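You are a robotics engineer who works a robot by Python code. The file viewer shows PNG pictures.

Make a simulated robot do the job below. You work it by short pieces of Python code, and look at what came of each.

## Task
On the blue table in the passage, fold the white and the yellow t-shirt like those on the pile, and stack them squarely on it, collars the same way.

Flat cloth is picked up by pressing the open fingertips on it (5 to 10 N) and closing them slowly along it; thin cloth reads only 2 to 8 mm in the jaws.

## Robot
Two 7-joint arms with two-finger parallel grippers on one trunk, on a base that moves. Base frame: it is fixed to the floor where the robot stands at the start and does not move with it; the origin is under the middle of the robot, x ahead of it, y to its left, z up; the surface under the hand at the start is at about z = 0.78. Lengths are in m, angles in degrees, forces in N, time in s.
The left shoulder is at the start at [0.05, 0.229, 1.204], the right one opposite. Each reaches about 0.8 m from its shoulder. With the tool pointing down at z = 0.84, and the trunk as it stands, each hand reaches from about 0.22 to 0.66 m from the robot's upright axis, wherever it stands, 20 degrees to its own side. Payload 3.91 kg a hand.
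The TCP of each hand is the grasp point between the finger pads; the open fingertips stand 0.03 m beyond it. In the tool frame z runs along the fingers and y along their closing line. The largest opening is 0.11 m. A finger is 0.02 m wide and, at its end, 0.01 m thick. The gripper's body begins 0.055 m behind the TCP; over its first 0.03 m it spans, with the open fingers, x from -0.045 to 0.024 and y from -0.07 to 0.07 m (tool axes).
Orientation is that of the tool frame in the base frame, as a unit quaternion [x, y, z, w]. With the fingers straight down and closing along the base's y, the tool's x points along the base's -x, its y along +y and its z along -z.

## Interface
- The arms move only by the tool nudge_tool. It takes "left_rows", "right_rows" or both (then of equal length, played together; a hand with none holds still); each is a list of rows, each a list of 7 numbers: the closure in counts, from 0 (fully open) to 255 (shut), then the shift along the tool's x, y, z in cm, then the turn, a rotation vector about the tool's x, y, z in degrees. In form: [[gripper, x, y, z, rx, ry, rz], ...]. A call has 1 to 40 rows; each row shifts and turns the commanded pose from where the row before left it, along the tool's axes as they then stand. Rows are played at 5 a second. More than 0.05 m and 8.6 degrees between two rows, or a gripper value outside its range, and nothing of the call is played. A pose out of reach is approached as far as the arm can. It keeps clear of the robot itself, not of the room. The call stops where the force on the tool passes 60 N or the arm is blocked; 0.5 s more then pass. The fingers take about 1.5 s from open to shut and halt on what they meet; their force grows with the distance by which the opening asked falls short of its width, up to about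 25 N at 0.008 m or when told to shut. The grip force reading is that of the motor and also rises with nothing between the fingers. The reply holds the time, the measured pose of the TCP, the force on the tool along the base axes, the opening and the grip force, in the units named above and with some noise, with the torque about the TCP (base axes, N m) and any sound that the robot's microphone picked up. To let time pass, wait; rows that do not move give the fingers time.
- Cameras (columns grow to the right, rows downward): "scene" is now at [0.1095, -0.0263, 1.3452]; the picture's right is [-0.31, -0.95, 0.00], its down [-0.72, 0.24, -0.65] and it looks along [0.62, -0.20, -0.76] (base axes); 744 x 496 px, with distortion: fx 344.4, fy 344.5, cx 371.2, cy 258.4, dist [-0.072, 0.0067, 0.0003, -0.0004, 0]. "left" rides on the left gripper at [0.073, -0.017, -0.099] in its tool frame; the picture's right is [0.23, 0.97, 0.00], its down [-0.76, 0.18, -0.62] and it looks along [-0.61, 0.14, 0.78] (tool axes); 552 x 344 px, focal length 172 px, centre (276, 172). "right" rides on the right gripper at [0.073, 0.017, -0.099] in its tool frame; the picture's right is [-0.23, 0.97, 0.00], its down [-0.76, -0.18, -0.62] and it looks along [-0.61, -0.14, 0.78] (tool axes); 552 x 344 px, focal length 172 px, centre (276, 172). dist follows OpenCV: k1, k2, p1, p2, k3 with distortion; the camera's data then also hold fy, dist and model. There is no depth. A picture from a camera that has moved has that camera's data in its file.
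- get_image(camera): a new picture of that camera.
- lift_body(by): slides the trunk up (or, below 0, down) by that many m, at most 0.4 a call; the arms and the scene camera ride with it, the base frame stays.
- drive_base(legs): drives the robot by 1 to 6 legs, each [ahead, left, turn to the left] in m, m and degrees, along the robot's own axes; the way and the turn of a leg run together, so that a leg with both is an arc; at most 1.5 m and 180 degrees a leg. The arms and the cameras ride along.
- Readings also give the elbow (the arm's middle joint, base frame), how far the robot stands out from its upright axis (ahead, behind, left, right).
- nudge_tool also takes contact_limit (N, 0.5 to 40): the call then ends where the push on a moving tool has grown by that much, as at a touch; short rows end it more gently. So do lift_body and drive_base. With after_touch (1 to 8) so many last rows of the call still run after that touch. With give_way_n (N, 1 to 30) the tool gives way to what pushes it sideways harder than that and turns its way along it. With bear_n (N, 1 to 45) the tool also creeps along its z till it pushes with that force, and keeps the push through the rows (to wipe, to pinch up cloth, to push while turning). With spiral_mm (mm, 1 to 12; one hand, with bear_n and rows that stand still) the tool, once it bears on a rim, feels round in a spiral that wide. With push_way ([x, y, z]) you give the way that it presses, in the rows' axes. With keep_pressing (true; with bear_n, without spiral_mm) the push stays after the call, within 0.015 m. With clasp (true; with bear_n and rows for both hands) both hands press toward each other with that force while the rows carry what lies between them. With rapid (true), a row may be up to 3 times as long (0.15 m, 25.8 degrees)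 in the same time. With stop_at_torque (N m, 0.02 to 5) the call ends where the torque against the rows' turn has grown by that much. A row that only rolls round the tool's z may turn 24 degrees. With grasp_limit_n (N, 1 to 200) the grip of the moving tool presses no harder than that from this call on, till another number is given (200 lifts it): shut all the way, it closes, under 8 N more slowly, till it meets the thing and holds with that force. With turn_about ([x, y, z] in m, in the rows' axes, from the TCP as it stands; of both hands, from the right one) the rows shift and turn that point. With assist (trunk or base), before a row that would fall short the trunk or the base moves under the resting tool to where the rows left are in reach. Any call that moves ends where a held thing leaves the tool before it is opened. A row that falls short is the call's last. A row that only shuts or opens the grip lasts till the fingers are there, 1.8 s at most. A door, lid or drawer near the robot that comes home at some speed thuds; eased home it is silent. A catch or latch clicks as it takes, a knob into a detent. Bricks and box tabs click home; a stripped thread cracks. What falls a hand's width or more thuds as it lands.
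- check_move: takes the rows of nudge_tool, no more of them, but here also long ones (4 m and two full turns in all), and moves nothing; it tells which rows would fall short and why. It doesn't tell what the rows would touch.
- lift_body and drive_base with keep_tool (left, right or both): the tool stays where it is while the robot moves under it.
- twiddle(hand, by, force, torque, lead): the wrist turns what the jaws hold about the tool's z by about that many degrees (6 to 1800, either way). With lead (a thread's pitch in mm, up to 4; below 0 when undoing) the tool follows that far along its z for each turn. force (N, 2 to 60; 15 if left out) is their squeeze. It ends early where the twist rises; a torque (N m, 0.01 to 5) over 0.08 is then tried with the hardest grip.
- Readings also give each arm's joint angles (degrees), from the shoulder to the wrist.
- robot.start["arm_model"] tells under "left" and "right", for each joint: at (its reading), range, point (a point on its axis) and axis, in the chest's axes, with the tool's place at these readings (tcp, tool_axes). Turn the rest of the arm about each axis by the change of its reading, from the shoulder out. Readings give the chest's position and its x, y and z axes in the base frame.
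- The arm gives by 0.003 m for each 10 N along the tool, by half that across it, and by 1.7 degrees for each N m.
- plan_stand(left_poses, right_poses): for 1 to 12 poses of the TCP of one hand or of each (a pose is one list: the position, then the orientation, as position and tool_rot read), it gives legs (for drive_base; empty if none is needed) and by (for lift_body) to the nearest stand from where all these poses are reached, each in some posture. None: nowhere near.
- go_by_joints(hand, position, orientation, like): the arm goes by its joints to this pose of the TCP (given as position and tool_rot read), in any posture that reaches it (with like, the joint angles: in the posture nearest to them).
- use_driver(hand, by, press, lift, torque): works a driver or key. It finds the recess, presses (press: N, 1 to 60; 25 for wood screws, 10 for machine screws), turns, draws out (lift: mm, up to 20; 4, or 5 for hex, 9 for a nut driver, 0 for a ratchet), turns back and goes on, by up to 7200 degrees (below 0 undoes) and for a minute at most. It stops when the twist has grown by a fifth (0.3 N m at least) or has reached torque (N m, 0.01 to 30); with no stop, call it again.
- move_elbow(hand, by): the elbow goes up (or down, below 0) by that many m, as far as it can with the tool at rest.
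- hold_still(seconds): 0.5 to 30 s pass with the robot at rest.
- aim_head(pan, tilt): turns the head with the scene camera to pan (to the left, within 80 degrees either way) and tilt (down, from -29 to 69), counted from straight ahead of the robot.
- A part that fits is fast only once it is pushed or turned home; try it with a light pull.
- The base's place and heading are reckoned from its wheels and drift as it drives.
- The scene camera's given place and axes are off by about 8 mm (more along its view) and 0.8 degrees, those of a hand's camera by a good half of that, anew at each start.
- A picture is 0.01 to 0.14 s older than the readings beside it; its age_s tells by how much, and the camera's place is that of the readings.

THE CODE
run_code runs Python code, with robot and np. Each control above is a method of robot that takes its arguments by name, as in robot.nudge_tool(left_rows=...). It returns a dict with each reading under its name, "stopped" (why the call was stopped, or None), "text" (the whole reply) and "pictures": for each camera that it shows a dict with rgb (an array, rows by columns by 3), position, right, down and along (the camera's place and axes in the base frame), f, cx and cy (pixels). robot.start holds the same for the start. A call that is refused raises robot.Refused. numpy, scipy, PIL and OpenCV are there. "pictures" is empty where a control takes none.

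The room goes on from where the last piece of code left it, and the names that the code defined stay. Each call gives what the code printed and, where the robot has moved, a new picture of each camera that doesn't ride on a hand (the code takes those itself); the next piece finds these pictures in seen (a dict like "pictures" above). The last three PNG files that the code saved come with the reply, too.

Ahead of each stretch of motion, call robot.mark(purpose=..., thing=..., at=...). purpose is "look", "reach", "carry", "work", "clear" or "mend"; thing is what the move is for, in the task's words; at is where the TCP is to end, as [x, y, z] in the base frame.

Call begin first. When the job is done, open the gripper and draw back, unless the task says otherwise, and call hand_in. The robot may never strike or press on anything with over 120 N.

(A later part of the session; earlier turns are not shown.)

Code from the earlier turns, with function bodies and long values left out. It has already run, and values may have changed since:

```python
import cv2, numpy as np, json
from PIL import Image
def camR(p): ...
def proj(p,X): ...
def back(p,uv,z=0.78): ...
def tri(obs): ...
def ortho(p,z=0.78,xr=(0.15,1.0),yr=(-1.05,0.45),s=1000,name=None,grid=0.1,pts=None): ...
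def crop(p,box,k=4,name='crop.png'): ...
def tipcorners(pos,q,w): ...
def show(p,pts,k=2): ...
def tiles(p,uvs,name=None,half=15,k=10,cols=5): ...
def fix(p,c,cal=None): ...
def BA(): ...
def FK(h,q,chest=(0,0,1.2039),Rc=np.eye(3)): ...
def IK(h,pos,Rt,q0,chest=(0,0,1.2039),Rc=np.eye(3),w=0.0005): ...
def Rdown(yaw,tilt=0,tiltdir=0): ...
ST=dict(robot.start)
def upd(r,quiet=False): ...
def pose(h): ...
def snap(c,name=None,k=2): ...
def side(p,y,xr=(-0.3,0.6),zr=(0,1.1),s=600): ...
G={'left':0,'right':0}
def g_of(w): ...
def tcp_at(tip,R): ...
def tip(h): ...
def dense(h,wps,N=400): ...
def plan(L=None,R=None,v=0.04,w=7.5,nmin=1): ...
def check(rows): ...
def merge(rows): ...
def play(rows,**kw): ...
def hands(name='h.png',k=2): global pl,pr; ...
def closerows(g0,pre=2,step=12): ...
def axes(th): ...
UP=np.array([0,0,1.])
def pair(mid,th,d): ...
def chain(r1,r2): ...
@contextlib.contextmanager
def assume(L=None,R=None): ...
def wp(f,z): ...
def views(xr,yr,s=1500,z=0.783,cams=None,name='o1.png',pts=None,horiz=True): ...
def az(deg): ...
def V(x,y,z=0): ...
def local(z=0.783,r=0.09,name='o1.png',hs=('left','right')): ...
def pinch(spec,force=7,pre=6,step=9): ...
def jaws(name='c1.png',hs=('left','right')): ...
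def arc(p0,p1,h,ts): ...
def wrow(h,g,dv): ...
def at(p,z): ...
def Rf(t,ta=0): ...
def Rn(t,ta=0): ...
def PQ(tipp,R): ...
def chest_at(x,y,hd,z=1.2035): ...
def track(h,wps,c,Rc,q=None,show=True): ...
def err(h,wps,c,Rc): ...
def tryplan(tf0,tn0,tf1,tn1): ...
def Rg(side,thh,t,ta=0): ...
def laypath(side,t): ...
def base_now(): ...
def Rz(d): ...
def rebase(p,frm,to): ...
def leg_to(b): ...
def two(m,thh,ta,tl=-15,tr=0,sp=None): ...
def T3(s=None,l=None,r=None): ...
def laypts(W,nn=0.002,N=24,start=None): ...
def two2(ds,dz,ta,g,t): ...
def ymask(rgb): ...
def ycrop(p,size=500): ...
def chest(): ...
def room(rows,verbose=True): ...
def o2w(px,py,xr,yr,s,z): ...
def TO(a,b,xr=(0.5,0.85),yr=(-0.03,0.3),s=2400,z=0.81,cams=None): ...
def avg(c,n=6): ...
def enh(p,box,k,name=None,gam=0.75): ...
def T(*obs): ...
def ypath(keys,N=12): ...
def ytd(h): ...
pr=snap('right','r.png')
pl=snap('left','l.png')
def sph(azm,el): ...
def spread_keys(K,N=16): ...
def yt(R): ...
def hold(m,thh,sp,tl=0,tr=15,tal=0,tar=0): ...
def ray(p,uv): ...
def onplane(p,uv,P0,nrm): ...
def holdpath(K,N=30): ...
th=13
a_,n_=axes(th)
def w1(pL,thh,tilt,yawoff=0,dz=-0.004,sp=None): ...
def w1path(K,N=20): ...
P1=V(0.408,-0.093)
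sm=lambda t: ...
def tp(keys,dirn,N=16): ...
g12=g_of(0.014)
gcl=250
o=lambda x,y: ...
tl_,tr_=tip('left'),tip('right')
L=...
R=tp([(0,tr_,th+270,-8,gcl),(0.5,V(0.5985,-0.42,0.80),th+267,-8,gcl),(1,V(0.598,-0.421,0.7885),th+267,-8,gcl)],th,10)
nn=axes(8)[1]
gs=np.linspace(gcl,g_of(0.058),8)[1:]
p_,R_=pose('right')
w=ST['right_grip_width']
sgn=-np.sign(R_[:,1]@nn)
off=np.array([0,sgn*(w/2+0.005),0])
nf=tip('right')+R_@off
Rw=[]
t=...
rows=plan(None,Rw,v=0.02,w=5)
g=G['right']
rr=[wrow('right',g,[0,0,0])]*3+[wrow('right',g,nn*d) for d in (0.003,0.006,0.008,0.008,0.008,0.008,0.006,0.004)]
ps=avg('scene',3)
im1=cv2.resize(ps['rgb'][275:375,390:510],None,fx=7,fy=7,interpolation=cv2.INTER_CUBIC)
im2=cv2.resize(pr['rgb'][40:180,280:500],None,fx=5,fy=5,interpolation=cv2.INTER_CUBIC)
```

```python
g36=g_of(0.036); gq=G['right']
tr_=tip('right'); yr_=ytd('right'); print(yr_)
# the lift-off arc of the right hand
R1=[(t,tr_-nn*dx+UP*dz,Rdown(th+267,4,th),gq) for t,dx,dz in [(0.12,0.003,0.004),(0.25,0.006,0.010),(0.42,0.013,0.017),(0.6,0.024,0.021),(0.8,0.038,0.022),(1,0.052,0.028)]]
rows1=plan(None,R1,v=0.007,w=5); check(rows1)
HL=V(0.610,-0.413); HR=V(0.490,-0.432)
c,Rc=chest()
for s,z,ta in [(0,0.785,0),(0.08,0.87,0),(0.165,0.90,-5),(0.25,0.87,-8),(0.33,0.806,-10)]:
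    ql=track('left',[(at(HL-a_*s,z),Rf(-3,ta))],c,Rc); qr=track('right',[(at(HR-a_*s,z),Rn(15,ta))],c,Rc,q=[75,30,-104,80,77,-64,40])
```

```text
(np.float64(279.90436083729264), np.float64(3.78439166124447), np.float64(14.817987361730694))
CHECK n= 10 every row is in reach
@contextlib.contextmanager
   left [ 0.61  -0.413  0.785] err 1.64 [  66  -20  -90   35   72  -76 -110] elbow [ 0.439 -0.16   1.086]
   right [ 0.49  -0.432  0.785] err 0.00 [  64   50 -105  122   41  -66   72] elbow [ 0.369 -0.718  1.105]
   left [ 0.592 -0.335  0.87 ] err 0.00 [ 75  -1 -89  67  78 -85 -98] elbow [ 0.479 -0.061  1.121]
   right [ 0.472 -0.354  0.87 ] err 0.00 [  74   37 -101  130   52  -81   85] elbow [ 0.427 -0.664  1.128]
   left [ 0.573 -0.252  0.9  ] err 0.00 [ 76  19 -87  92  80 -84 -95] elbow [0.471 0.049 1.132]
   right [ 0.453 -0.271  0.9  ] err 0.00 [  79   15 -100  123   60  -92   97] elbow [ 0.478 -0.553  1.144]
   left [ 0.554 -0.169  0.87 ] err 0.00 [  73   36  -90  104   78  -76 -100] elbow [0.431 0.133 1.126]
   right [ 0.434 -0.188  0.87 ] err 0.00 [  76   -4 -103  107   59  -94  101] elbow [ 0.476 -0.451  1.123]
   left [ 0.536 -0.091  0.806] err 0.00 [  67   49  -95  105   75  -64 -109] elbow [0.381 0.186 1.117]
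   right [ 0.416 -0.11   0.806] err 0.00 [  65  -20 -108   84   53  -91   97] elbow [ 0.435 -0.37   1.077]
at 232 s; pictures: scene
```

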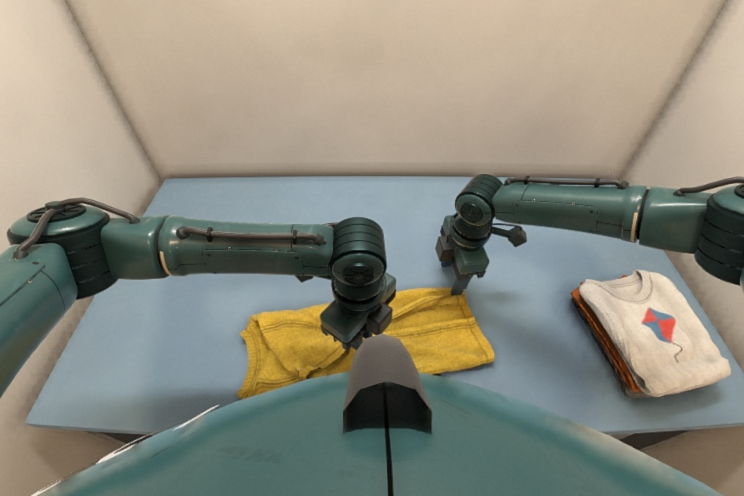

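```python
for b in [(0.13,-0.263,0),(0.125,-0.263,-8),(0.115,-0.26,-11),(0.11,-0.275,-8),(0.10,-0.255,-12)]:
    c,Rc=chest_at(*b); print(b)
    track('left',[(at(HL,0.785),Rf(0,0))],c,Rc); track('right',[(at(HR-a_*0.33,0.806),Rn(15,6)),(at(HR-a_*0.38,0.81),Rn(15,12))],c,Rc,q=[70,0,-104,100,57,-84,90])
    track('left',[(at(HL-a_*0.38,0.81),Rf(0,12))],c,Rc)
```

```text
(0.13, -0.263, 0)
   left [ 0.61  -0.413  0.785] err 1.39 [  65  -20  -90   37   69  -75 -107] elbow [ 0.438 -0.159  1.084]
   right [ 0.416 -0.11   0.806] err 0.00 [  64   -8 -105   97   47  -79  100] elbow [ 0.45  -0.43   1.063]
   right [ 0.405 -0.062  0.81 ] err 0.00 [  61  -13 -104   91   45  -75  101] elbow [ 0.439 -0.405  1.056]
   left [ 0.525 -0.043  0.81 ] err 0.00 [  74   43 -104  106   69  -82  -99] elbow [0.41  0.163 1.135]
(0.125, -0.263, -8)
   left [ 0.61  -0.413  0.785] err 0.00 [  67  -11  -93   43   73  -75 -102] elbow [ 0.47  -0.16   1.087]
   right [ 0.416 -0.11   0.806] err 0.00 [  63  -15 -106   91   48  -77   94] elbow [ 0.415 -0.437  1.066]
   right [ 0.405 -0.062  0.81 ] err 0.00 [  61  -19 -105   86   47  -72   94] elbow [ 0.404 -0.412  1.058]
   left [ 0.525 -0.043  0.81 ] err 0.00 [  73   54 -104  112   68  -81  -96] elbow [0.426 0.168 1.141]
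(0.115, -0.26, -11)
   left [ 0.61  -0.413  0.785] err 0.00 [  68   -8  -92   44   74  -75 -102] elbow [ 0.473 -0.159  1.088]
   right [ 0.416 -0.11   0.806] err 0.00 [  63  -16 -106   88   50  -75   90] elbow [ 0.395 -0.44   1.068]
   right [ 0.405 -0.062  0.81 ] err 0.00 [  56  -20 -102   83   44  -74   87] elbow [ 0.374 -0.417  1.042]
   left [ 0.525 -0.043  0.81 ] err 0.00 [  72   57 -103  112   68  -80  -96] elbow [0.427 0.167 1.143]
(0.11, -0.275, -8)
   left [ 0.61  -0.413  0.785] err 0.00 [  68  -10  -92   41   74  -75 -105] elbow [ 0.457 -0.168  1.089]
   right [ 0.416 -0.11   0.806] err 0.00 [  64  -17 -105   86   50  -75   91] elbow [ 0.399 -0.439  1.069]
   right [ 0.405 -0.062  0.81 ] err 0.00 [ 54 -20 -99  81  43 -75  86] elbow [ 0.372 -0.417  1.036]
   left [ 0.525 -0.043  0.81 ] err 0.00 [  73   55 -103  109   69  -80 -100] elbow [0.408 0.159 1.143]
(0.1, -0.255, -12)
   left [ 0.61  -0.413  0.785] err 0.00 [  68  -10  -91   38   74  -75 -106] elbow [ 0.456 -0.169  1.09 ]
   right [ 0.416 -0.11   0.806] err 0.00 [  64  -16 -106   86   51  -74   87] elbow [ 0.378 -0.44   1.071]
   right [ 0.405 -0.062  0.81 ] err 0.00 [  57  -20 -101   81   46  -73   84] elbow [ 0.359 -0.417  1.046]
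   left [ 0.525 -0.043  0.81 ] err 0.00 [  72   57 -103  109   69  -80  -97] elbow [0.421 0.165 1.143]
at 232 s; pictures: none, as the robot has not moved
```

```python
robot.mark(purpose='mend',thing='yellow t-shirt (tip the hem corner over while lifting off)',at=tcp_at(R1[-1][1],R1[-1][2]).tolist())
play(rows1)
hands(); ps=avg('scene',3)
im1=cv2.resize(ps['rgb'][275:375,390:510],None,fx=7,fy=7,interpolation=cv2.INTER_CUBIC); im2=cv2.resize(pr['rgb'][60:200,200:420],None,fx=5,fy=5,interpolation=cv2.INTER_CUBIC)
Image.fromarray(np.hstack([im1,im2])).save('c1.png'); print(tip('right'))
```

```text
t 234.4 stopped: None
  left [0.4946, -0.2434, 0.8594] F [0.5, 0.1, -0.1] w 0.0137 gf 0.1 q [68.4, 19.9, -94.9, 103.8, 67.4, -83.5, -41.5] el [0.4579, 0.0511, 1.092]
  right [0.5892, -0.4235, 0.8423] F [-0.1, -0.6, -0.3] w 0.0575 gf 0.1 q [77.0, 37.2, -104.2, 96.2, 73.2, -66.9, -36.2] el [0.4288, -0.6659, 1.141]
  > right joints allow a turn about the tool's z of: [260.0, -140.0]
  base [0.1301, -0.2629, -0.2] chest z 1.2033 out [0.52, 0.3, 0.37, 0.47]
[ 0.591 -0.423  0.812]
at 234 s; pictures: scene, h.png, c1.png
```

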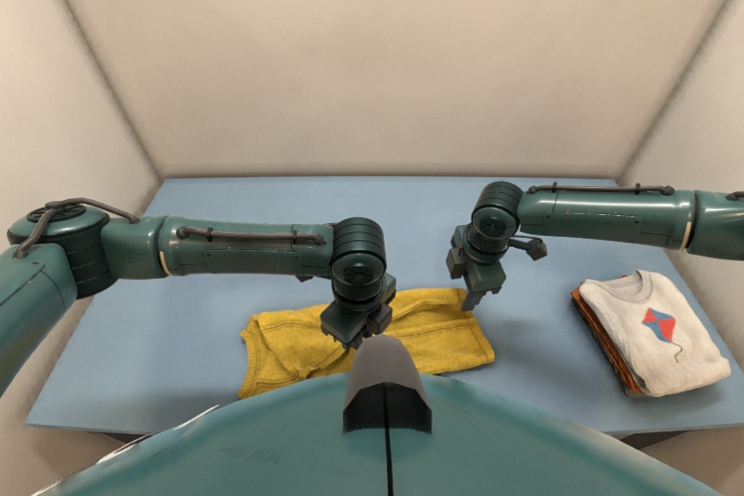

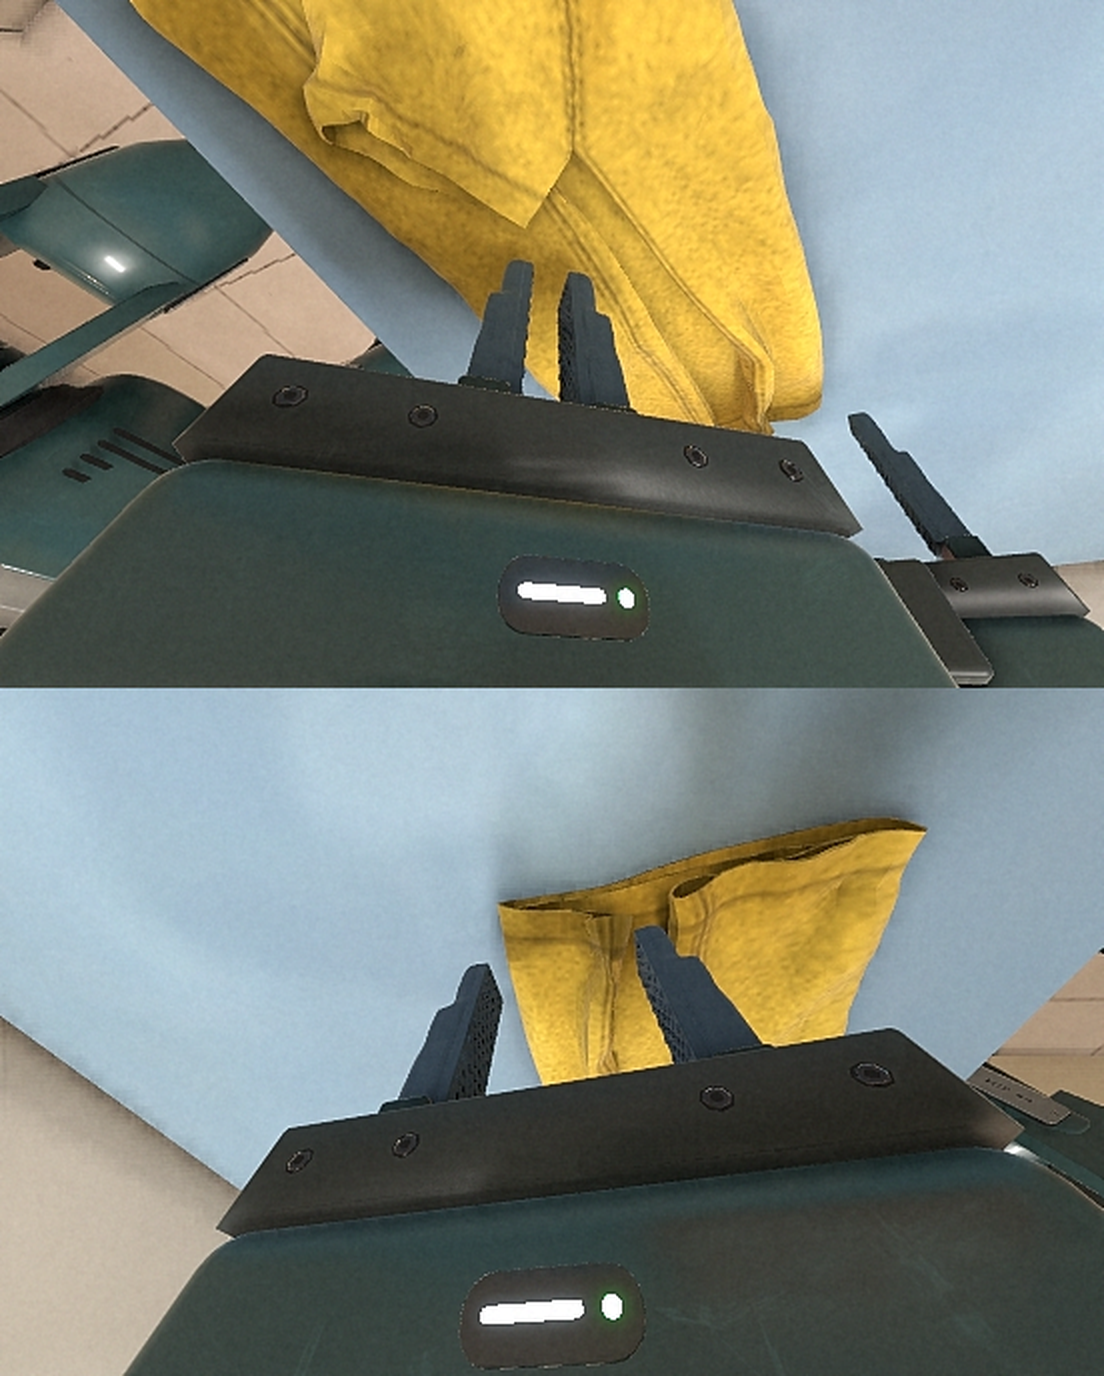

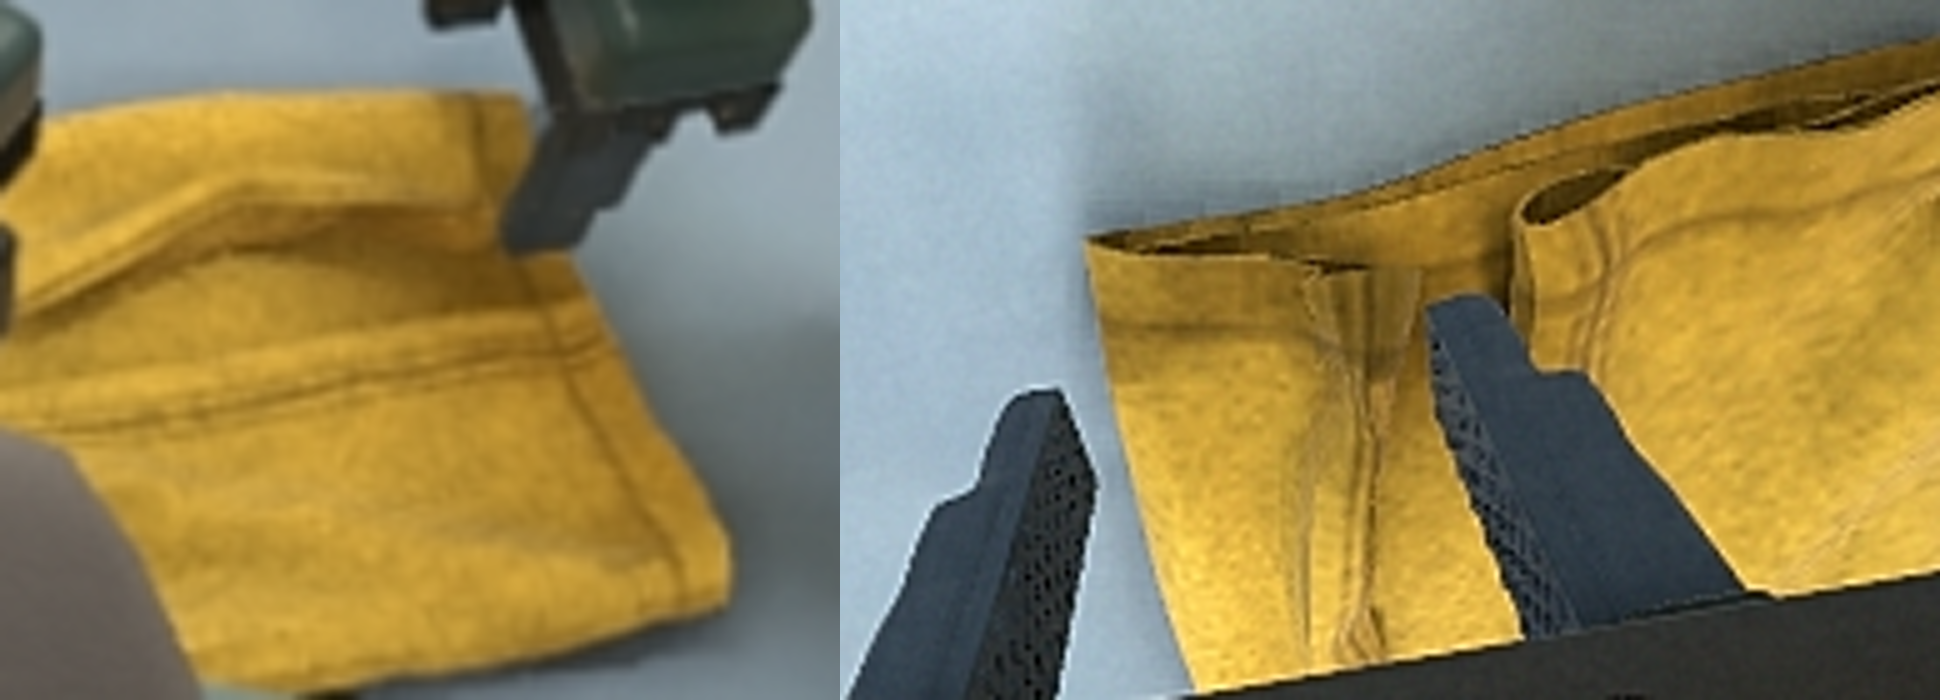

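```python
pla=avg('left',4); pra=avg('right',4)
im1=cv2.resize(pla['rgb'][140:230,320:430],None,fx=8,fy=8,interpolation=cv2.INTER_CUBIC); im2=cv2.resize(pra['rgb'][100:190,240:350],None,fx=8,fy=8,interpolation=cv2.INTER_CUBIC)
Image.fromarray(np.hstack([im1,im2])).save('c1.png')
for z in (0.79,0.80,0.81):
    X=back(pra,(316.3,113.5),z); print(z,X,(proj(pla,X+V(0.011,0))-[320,140])*8)
print('far corner',back(pra,(249.3,107),0.782),'near',back(pra,(463,70.5),0.792),'near bottom',back(pra,(450,65),0.78))
```

```text
0.79 [ 0.561 -0.435  0.79 ] [407.946 583.502]
0.8 [ 0.562 -0.439  0.8  ] [440.822 636.283]
0.81 [ 0.564 -0.443  0.81 ] [475.231 691.527]
far corner [ 0.62  -0.44   0.782] near [ 0.463 -0.462  0.792] near bottom [ 0.465 -0.464  0.78 ]
at 234 s; pictures: c1.png
```

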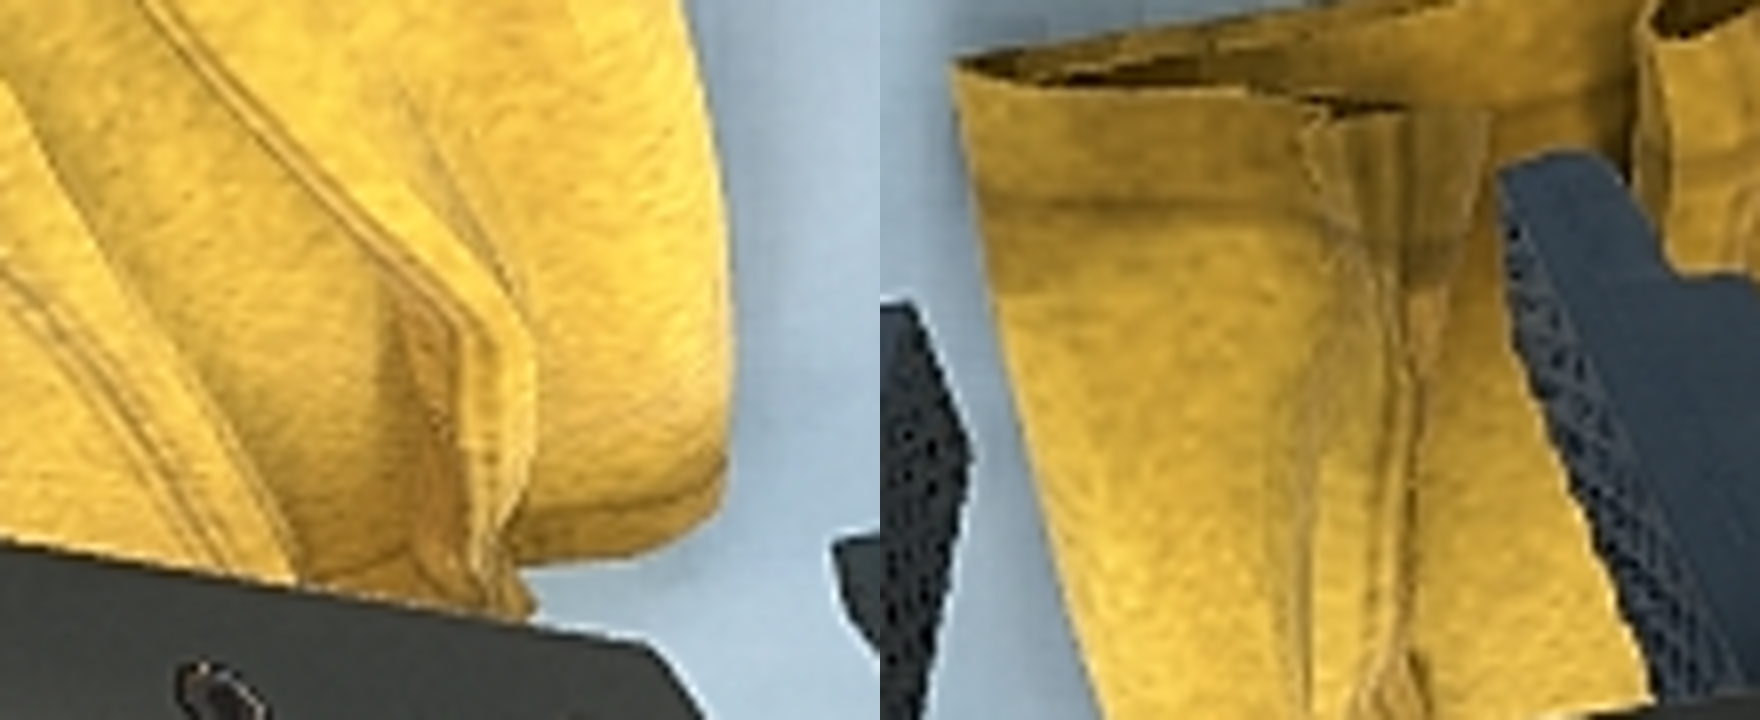

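```python
b0=base_now(); B3=np.array([b0[0],b0[1],-7.2])
HL=V(0.604,-0.417); HR=V(0.481,-0.433)
hl=rebase(at(HL,0.835),B3,b0); hr=rebase(at(HR,0.835),B3,b0); print(hl,hr)
tl_,tr_=tip('left'),tip('right')
L=ypath([(0,tl_,52,0.01,200,g12),(0.45,V(0.56,-0.265,0.85),40,0.5,200,g36),(0.75,V(0.605,-0.31,0.848),27,1.5,200,g36),(1,hl,th+7,2,200,g36)],N=30)
R=tp([(0,tr_,280,4,G['right']),(0.16,V(0.582,-0.413,0.805),281,-9,g36),(0.3,V(0.560,-0.412,0.802),281,-12,g36),(0.45,V(0.533,-0.415,0.804),281,-12,g36),(0.56,V(0.522,-0.413,0.825),272,-8,g36),(0.78,V(0.508,-0.402,0.84),235,5,g36),(1,hr,th+187,15,g36)],th+4,30)
rows=plan(L,R,v=0.03,w=7)
# slow the stroke itself: plan it apart and chain the rest
iS=int(0.5*30)
La=[(w[0]/L[iS-1][0],*w[1:]) for w in L[:iS]]; Ra=[(w[0]/R[iS-1][0],*w[1:]) for w in R[:iS]]
t0=L[iS-1][0]; Lb=[((w[0]-t0)/(1-t0),*w[1:]) for w in L[iS:]]; Rb=[((w[0]-t0)/(1-t0),*w[1:]) for w in R[iS:]]
r1=plan(La,Ra,v=0.011,w=5)
with assume(La,Ra): r2=plan(Lb,Rb,v=0.03,w=7.5)
rows=chain(r1,r2); t=check(rows); o=room(rows)
```

```text
[ 0.619 -0.358  0.835] [ 0.499 -0.389  0.835]
CHECK n= 23 every row is in reach
ROOM left elbow y -0.106..0.048 zmin 1.10 hand y -0.443..-0.173 xmax 0.713 zmin 0.835 ikerr 0.00 qend [ 72  -9 -92  50  78 -80 -99]
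ROOM right elbow y -0.696..-0.631 zmin 1.10 hand y -0.503..-0.310 xmax 0.681 zmin 0.790 ikerr 0.00 qend [ 64  45 -95 124  47 -76  65]
at 234 s; pictures: scene
```

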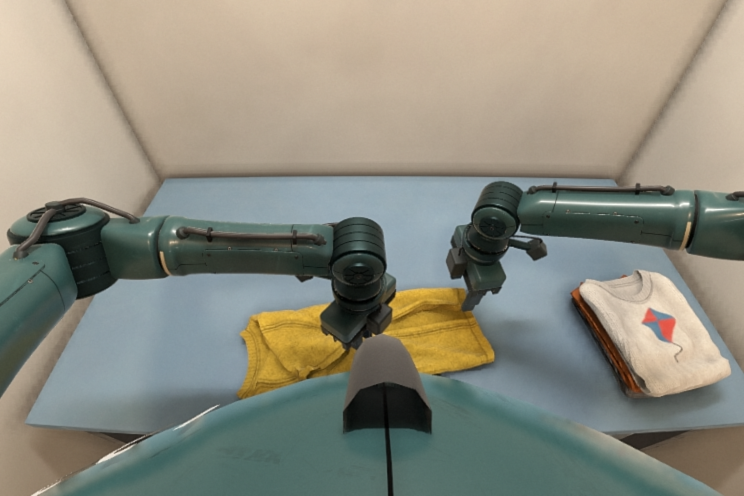

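```python
robot.mark(purpose='reach',thing='yellow t-shirt (both hem corners)',at=tcp_at(at(HL,0.835),Rf(-2)).tolist())
r=play(rows)
if not r['stopped']:
    upd(robot.drive_base(legs=[[0,0,-7.0]]))
hands(); ps=avg('scene',3); print(tip('left'),tip('right'),ytd('left'),ytd('right'))
views((0.34,0.74),(-0.54,0.02),s=1150,z=0.786,cams=(pl,ps,pr),name='o1.png',pts=[HL,HR]); local(z=0.786,r=0.08,name='o2.png')
```

```text
t 239.4 stopped: None
  left [0.6198, -0.3575, 0.8664] F [0.8, 0.3, -0.2] w 0.0359 gf 0.0 q [72.3, -9.0, -90.9, 51.3, 76.9, -80.8, -98.4] el [0.469, -0.104, 1.11]
  right [0.4915, -0.3905, 0.8638] F [-0.3, -0.5, 0.0] w 0.0353 gf 0.1 q [68.1, 43.9, -99.3, 124.5, 48.2, -74.3, 67.4] el [0.3971, -0.6941, 1.1111]
  > left joints allow a turn about the tool's z of: [70.0, -280.0]
  > right joints allow a turn about the tool's z of: [170.0, -270.0]
  base [0.1301, -0.2629, -0.2] chest z 1.2024 out [0.58, 0.3, 0.3, 0.49]
t 240.4 stopped: None
  left [0.6048, -0.4147, 0.8664] F [0.6, 0.0, -0.4] w 0.0359 gf 0.2 q [72.3, -9.0, -91.0, 51.4, 76.9, -80.8, -98.3] el [0.486, -0.145, 1.1101]
  right [0.4738, -0.4324, 0.8639] F [-1.0, -0.5, 0.1] w 0.0353 gf 0.1 q [68.1, 44.0, -99.3, 124.5, 48.3, -74.2, 67.2] el [0.3441, -0.7229, 1.1112]
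  base [0.1282, -0.2617, -7.1] chest z 1.2024 out [0.58, 0.3, 0.3, 0.49]
[ 0.604 -0.415  0.836] [ 0.481 -0.431  0.835] (np.float64(13.212068306457931), np.float64(1.8659280142175028), np.float64(-162.7743105706159)) (np.float64(193.4331732395341), np.float64(14.95054069769024), np.float64(9.359131913831794))
at 240 s; pictures: scene, h.png, o1.png, o2.png
```

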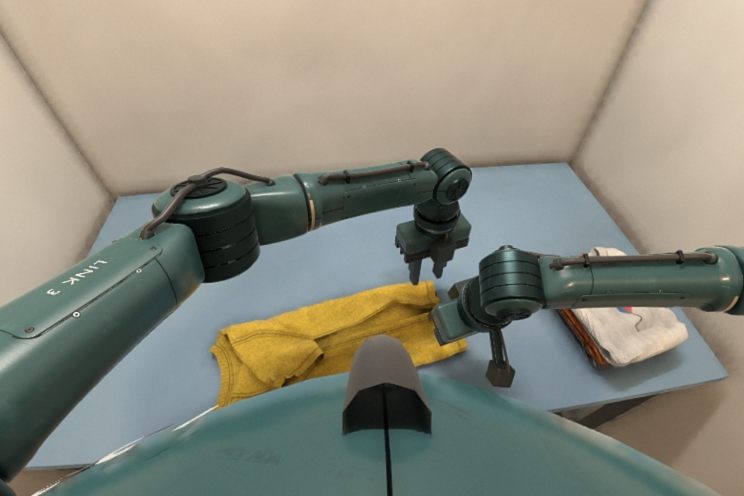

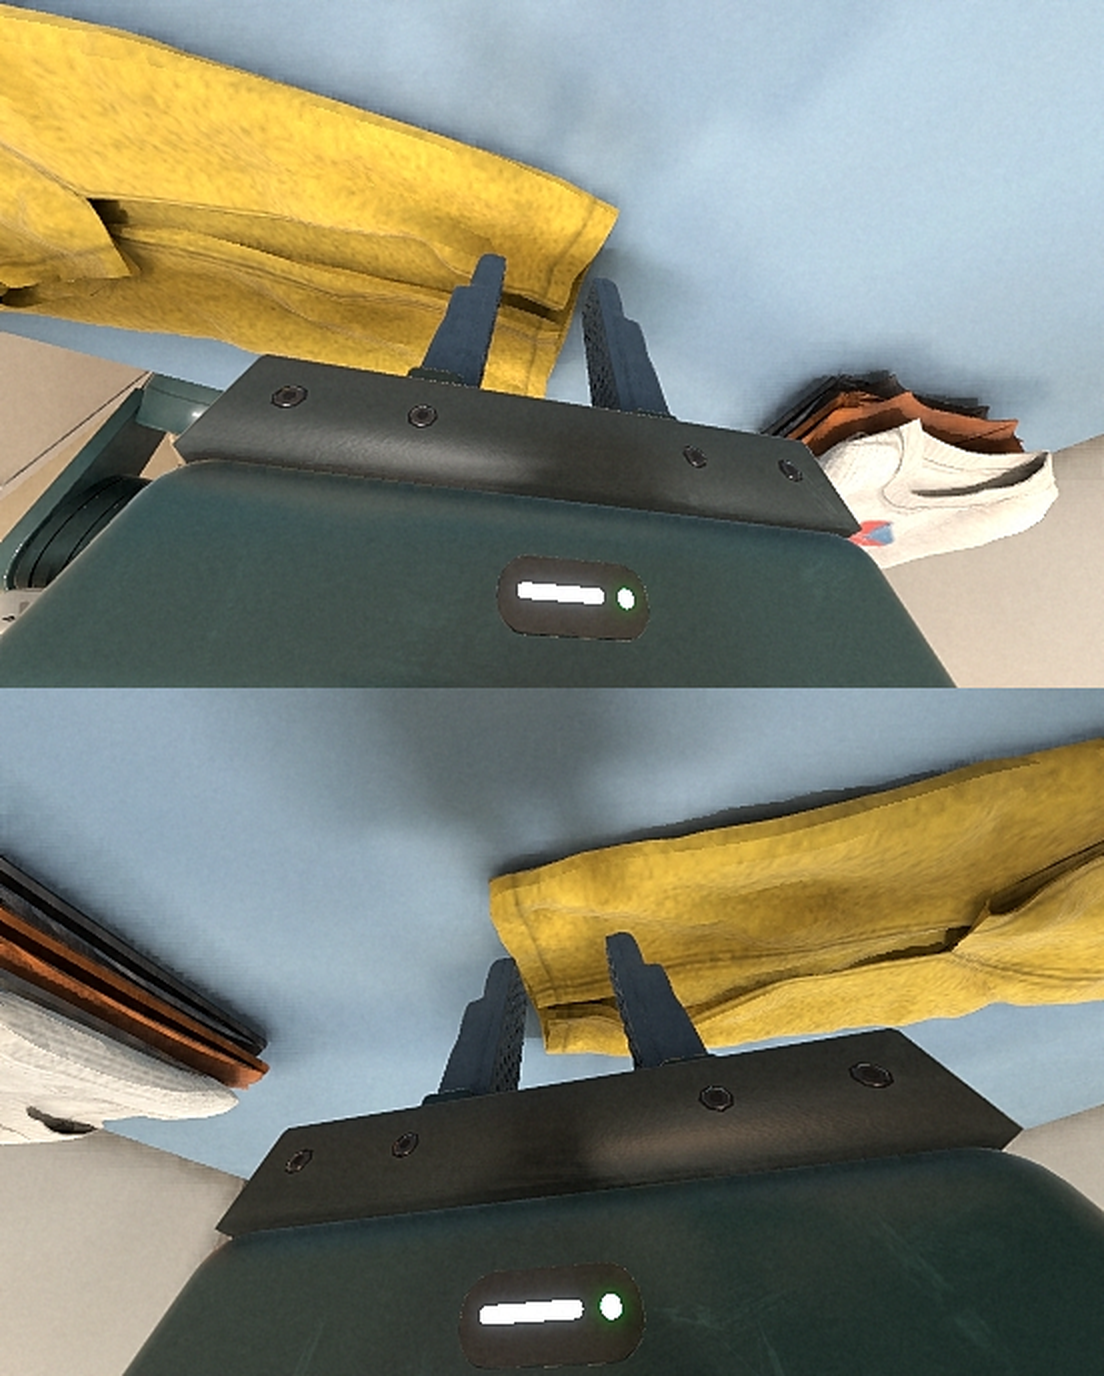

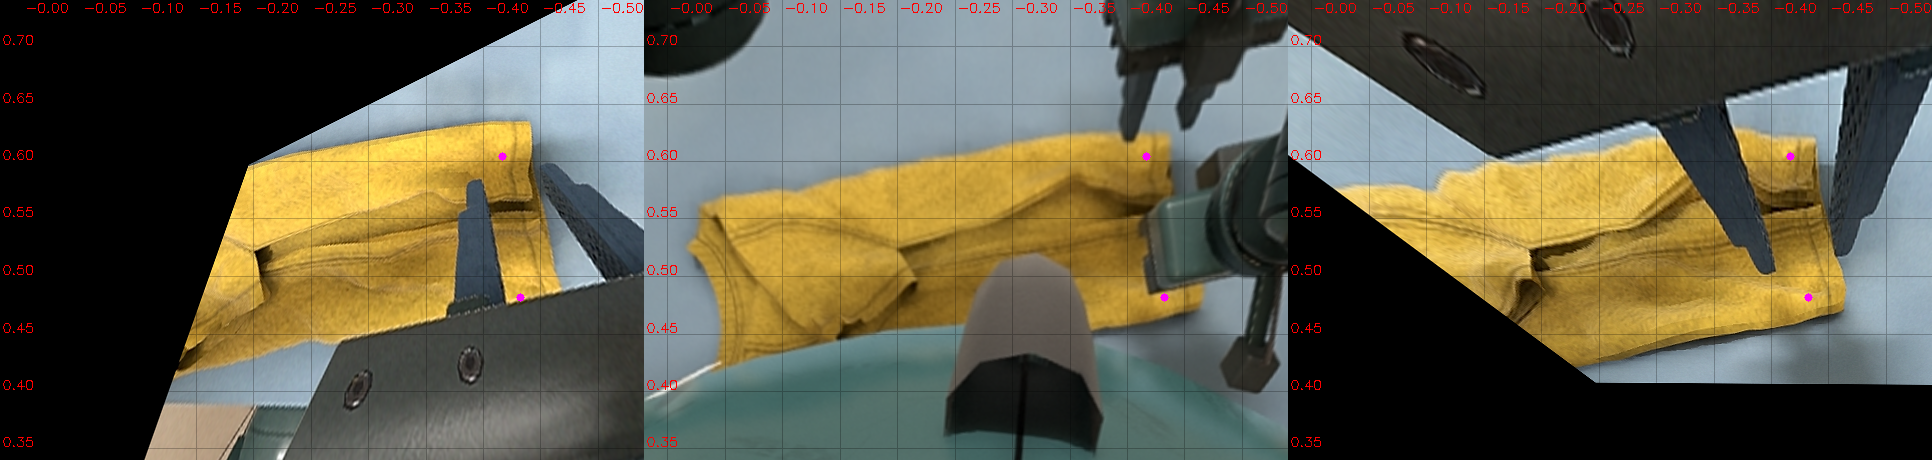

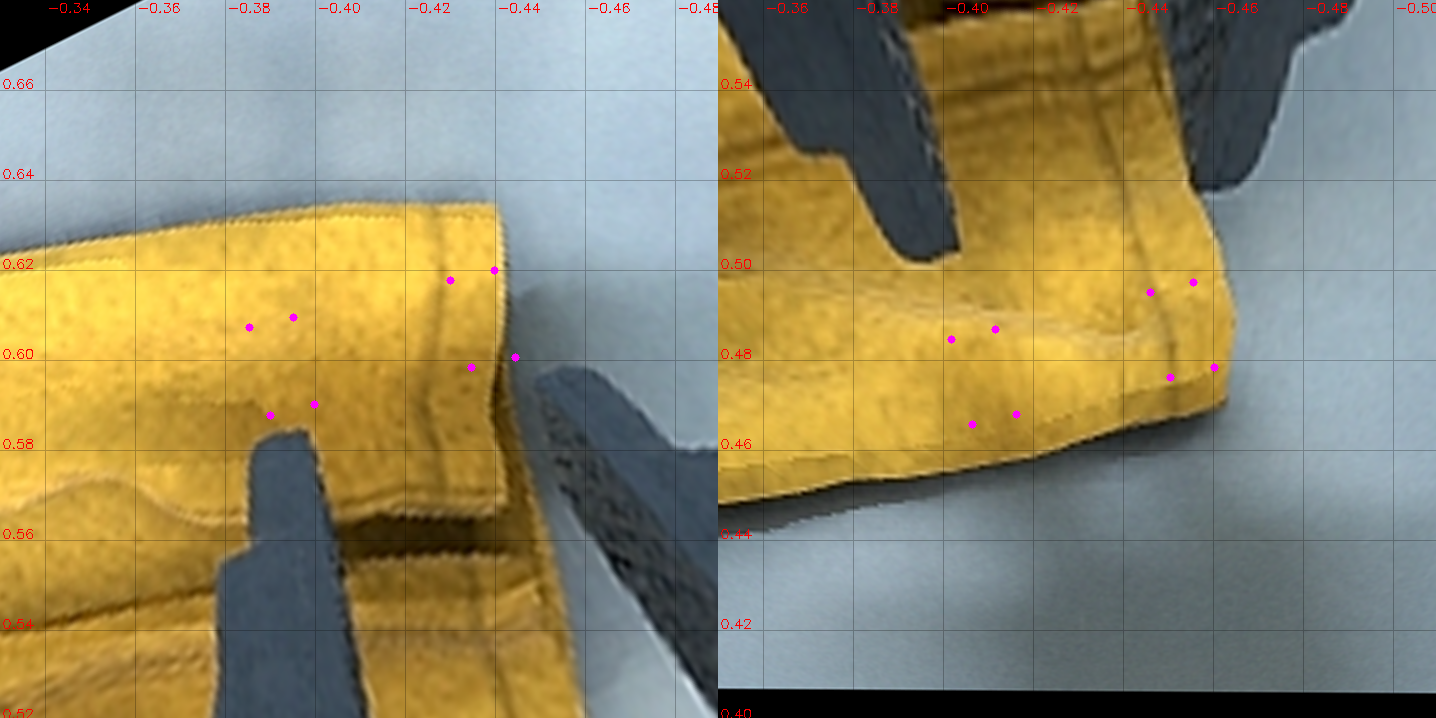

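```python
HL=V(0.608,-0.4135); HR=V(0.4835,-0.4335)
L=[(1,at(HL,0.797),Rdown(9,-2,th),g36)]; R=[(1,at(HR,0.795),Rn(14),g36)]
rows=plan(L,R,v=0.018); t=check(rows)
robot.mark(purpose='reach',thing='yellow t-shirt (pinch both hem corners)',at=tcp_at(at(HL,0.786),L[-1][2]).tolist())
play(rows); hands(); local(z=0.788,r=0.06); print(tip('left'),tip('right'))
for h in ('left','right'): print(h,'y axis z',pose(h)[1][2,1])
```

```text
CHECK n= 4 every row is in reach
t 241.7 stopped: None
  left [0.6093, -0.4138, 0.827] F [0.4, -0.2, 0.0] w 0.0359 gf 0.1 q [68.5, -11.7, -92.2, 43.7, 75.4, -77.0, -106.6] el [0.4739, -0.1579, 1.092]
  right [0.4764, -0.4353, 0.8243] F [-0.5, -0.2, 0.1] w 0.0353 gf 0.1 q [63.9, 43.0, -100.7, 118.9, 45.4, -69.5, 65.5] el [0.3401, -0.719, 1.0932]
  > left joints allow a turn about the tool's z of: [60.0, -280.0]
  > right joints allow a turn about the tool's z of: [170.0, -270.0]
  base [0.1282, -0.2618, -7.1] chest z 1.2024 out [0.59, 0.3, 0.3, 0.49]
[ 0.608 -0.414  0.797] [ 0.483 -0.434  0.795]
left y axis z -0.0005337293991946081
right y axis z -0.003936137764821764
at 242 s; pictures: scene, h.png, o1.png
```

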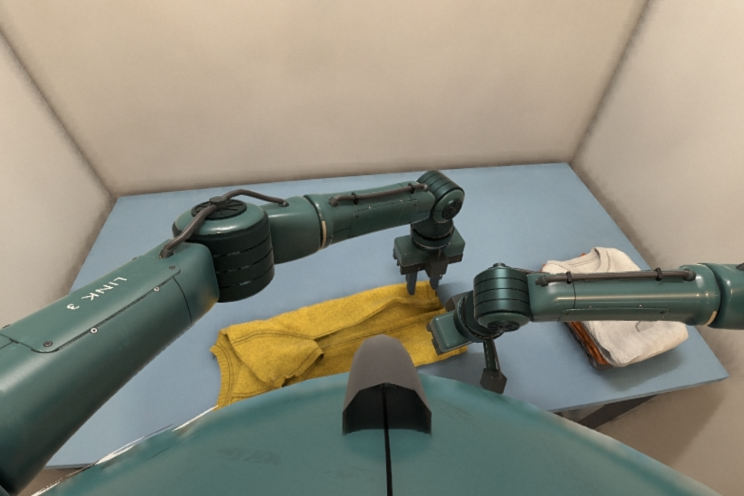

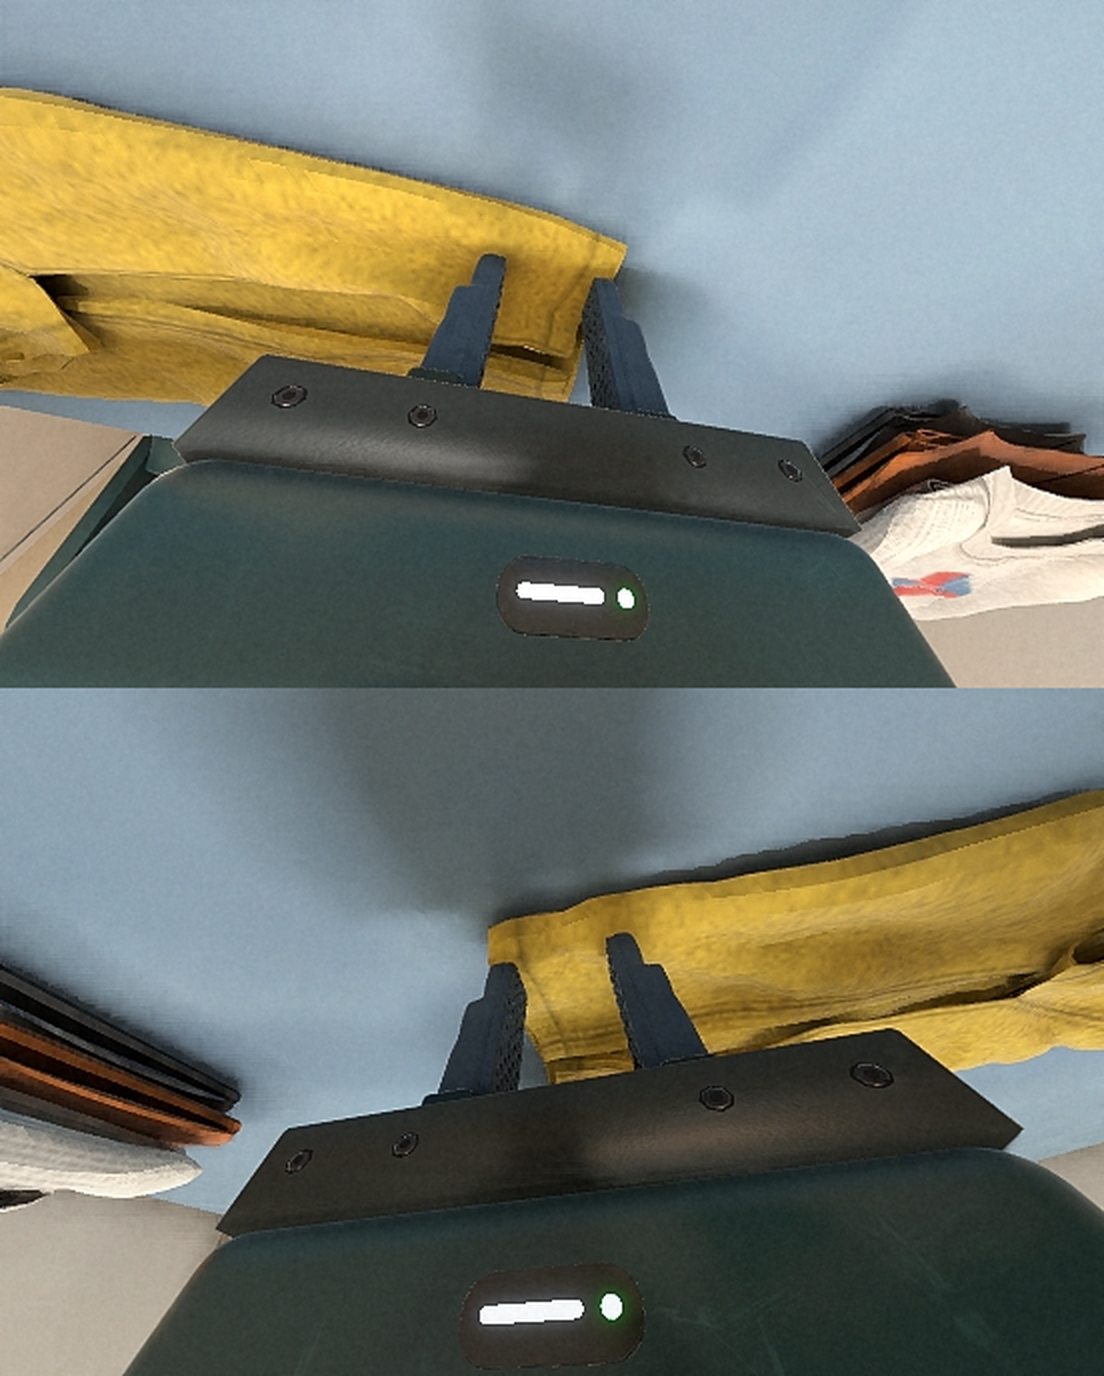

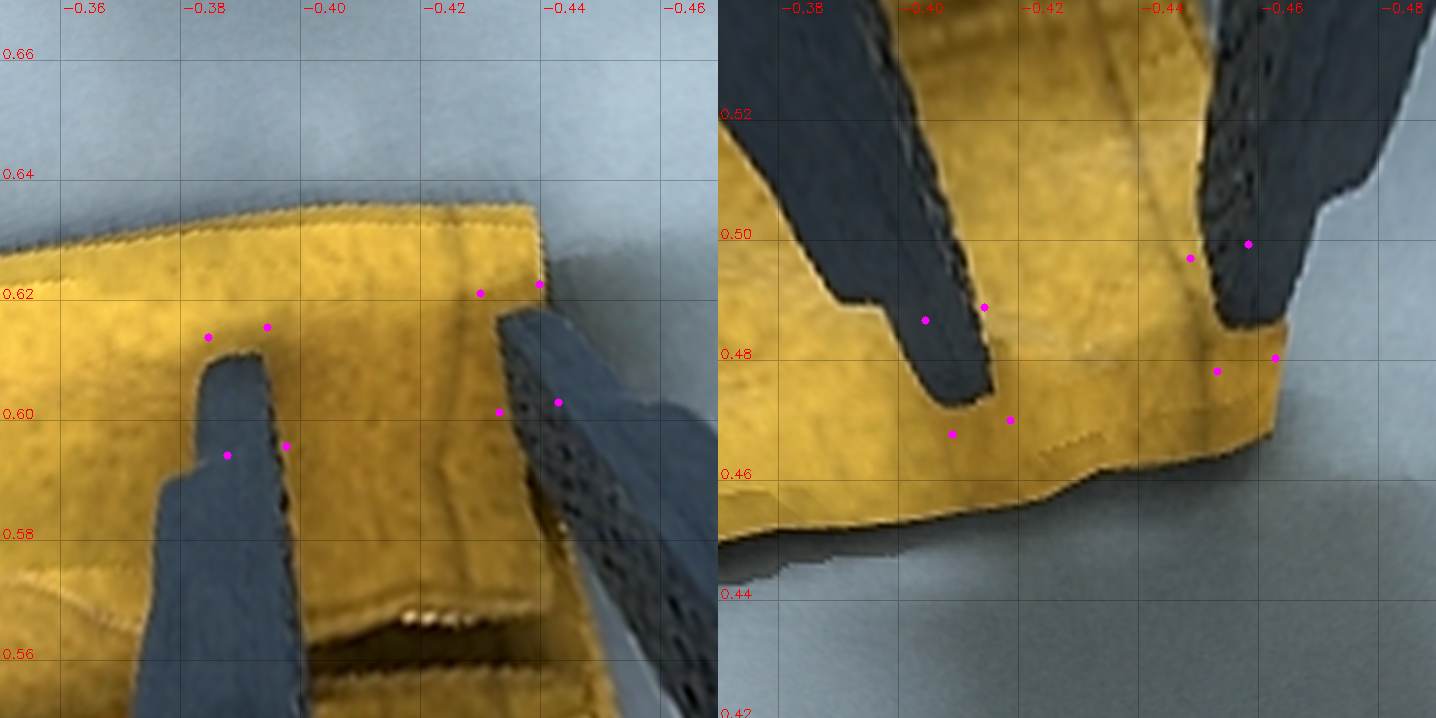

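```python
aL=axes(9)[0]
pinch({'left':dict(shift=-aL*0.001-UP*0.005,drift=-aL*0.014),'right':dict(shift=-n_*0.002-UP*0.006,drift=-a_*0.014)},force=7,pre=5)
hands(); jaws(); print(tip('left'),tip('right'))
for h in ('left','right'): print(h,'n %.3f a %.3f'%((tip(h)+V(0.011*(h=='right'),0)-P1)@n_,(tip(h)-P1)@a_))
```

```text
t 244.6 stopped: None
  left [0.6067, -0.4006, 0.8156] F [-0.1, -1.7, 6.1] w 0.0078 gf 11.6 q [67.3, -8.8, -92.4, 47.2, 74.2, -76.1, -105.8] el [0.4772, -0.143, 1.0842]
  right [0.4734, -0.4224, 0.8152] F [-0.3, -2.0, 7.6] w 0.0063 gf 6.2 q [62.0, 40.7, -100.7, 117.9, 43.0, -69.8, 67.6] el [0.3442, -0.709, 1.083]
  > left joints allow a turn about the tool's z of: [60.0, -290.0]
  > right joints allow a turn about the tool's z of: [170.0, -270.0]
  base [0.1282, -0.2618, -7.1] chest z 1.2025 out [0.58, 0.3, 0.3, 0.48]
[ 0.606 -0.401  0.786] [ 0.481 -0.421  0.786]
left n 0.123 a 0.344
right n 0.008 a 0.336
at 245 s; pictures: scene, h.png, c1.png
```

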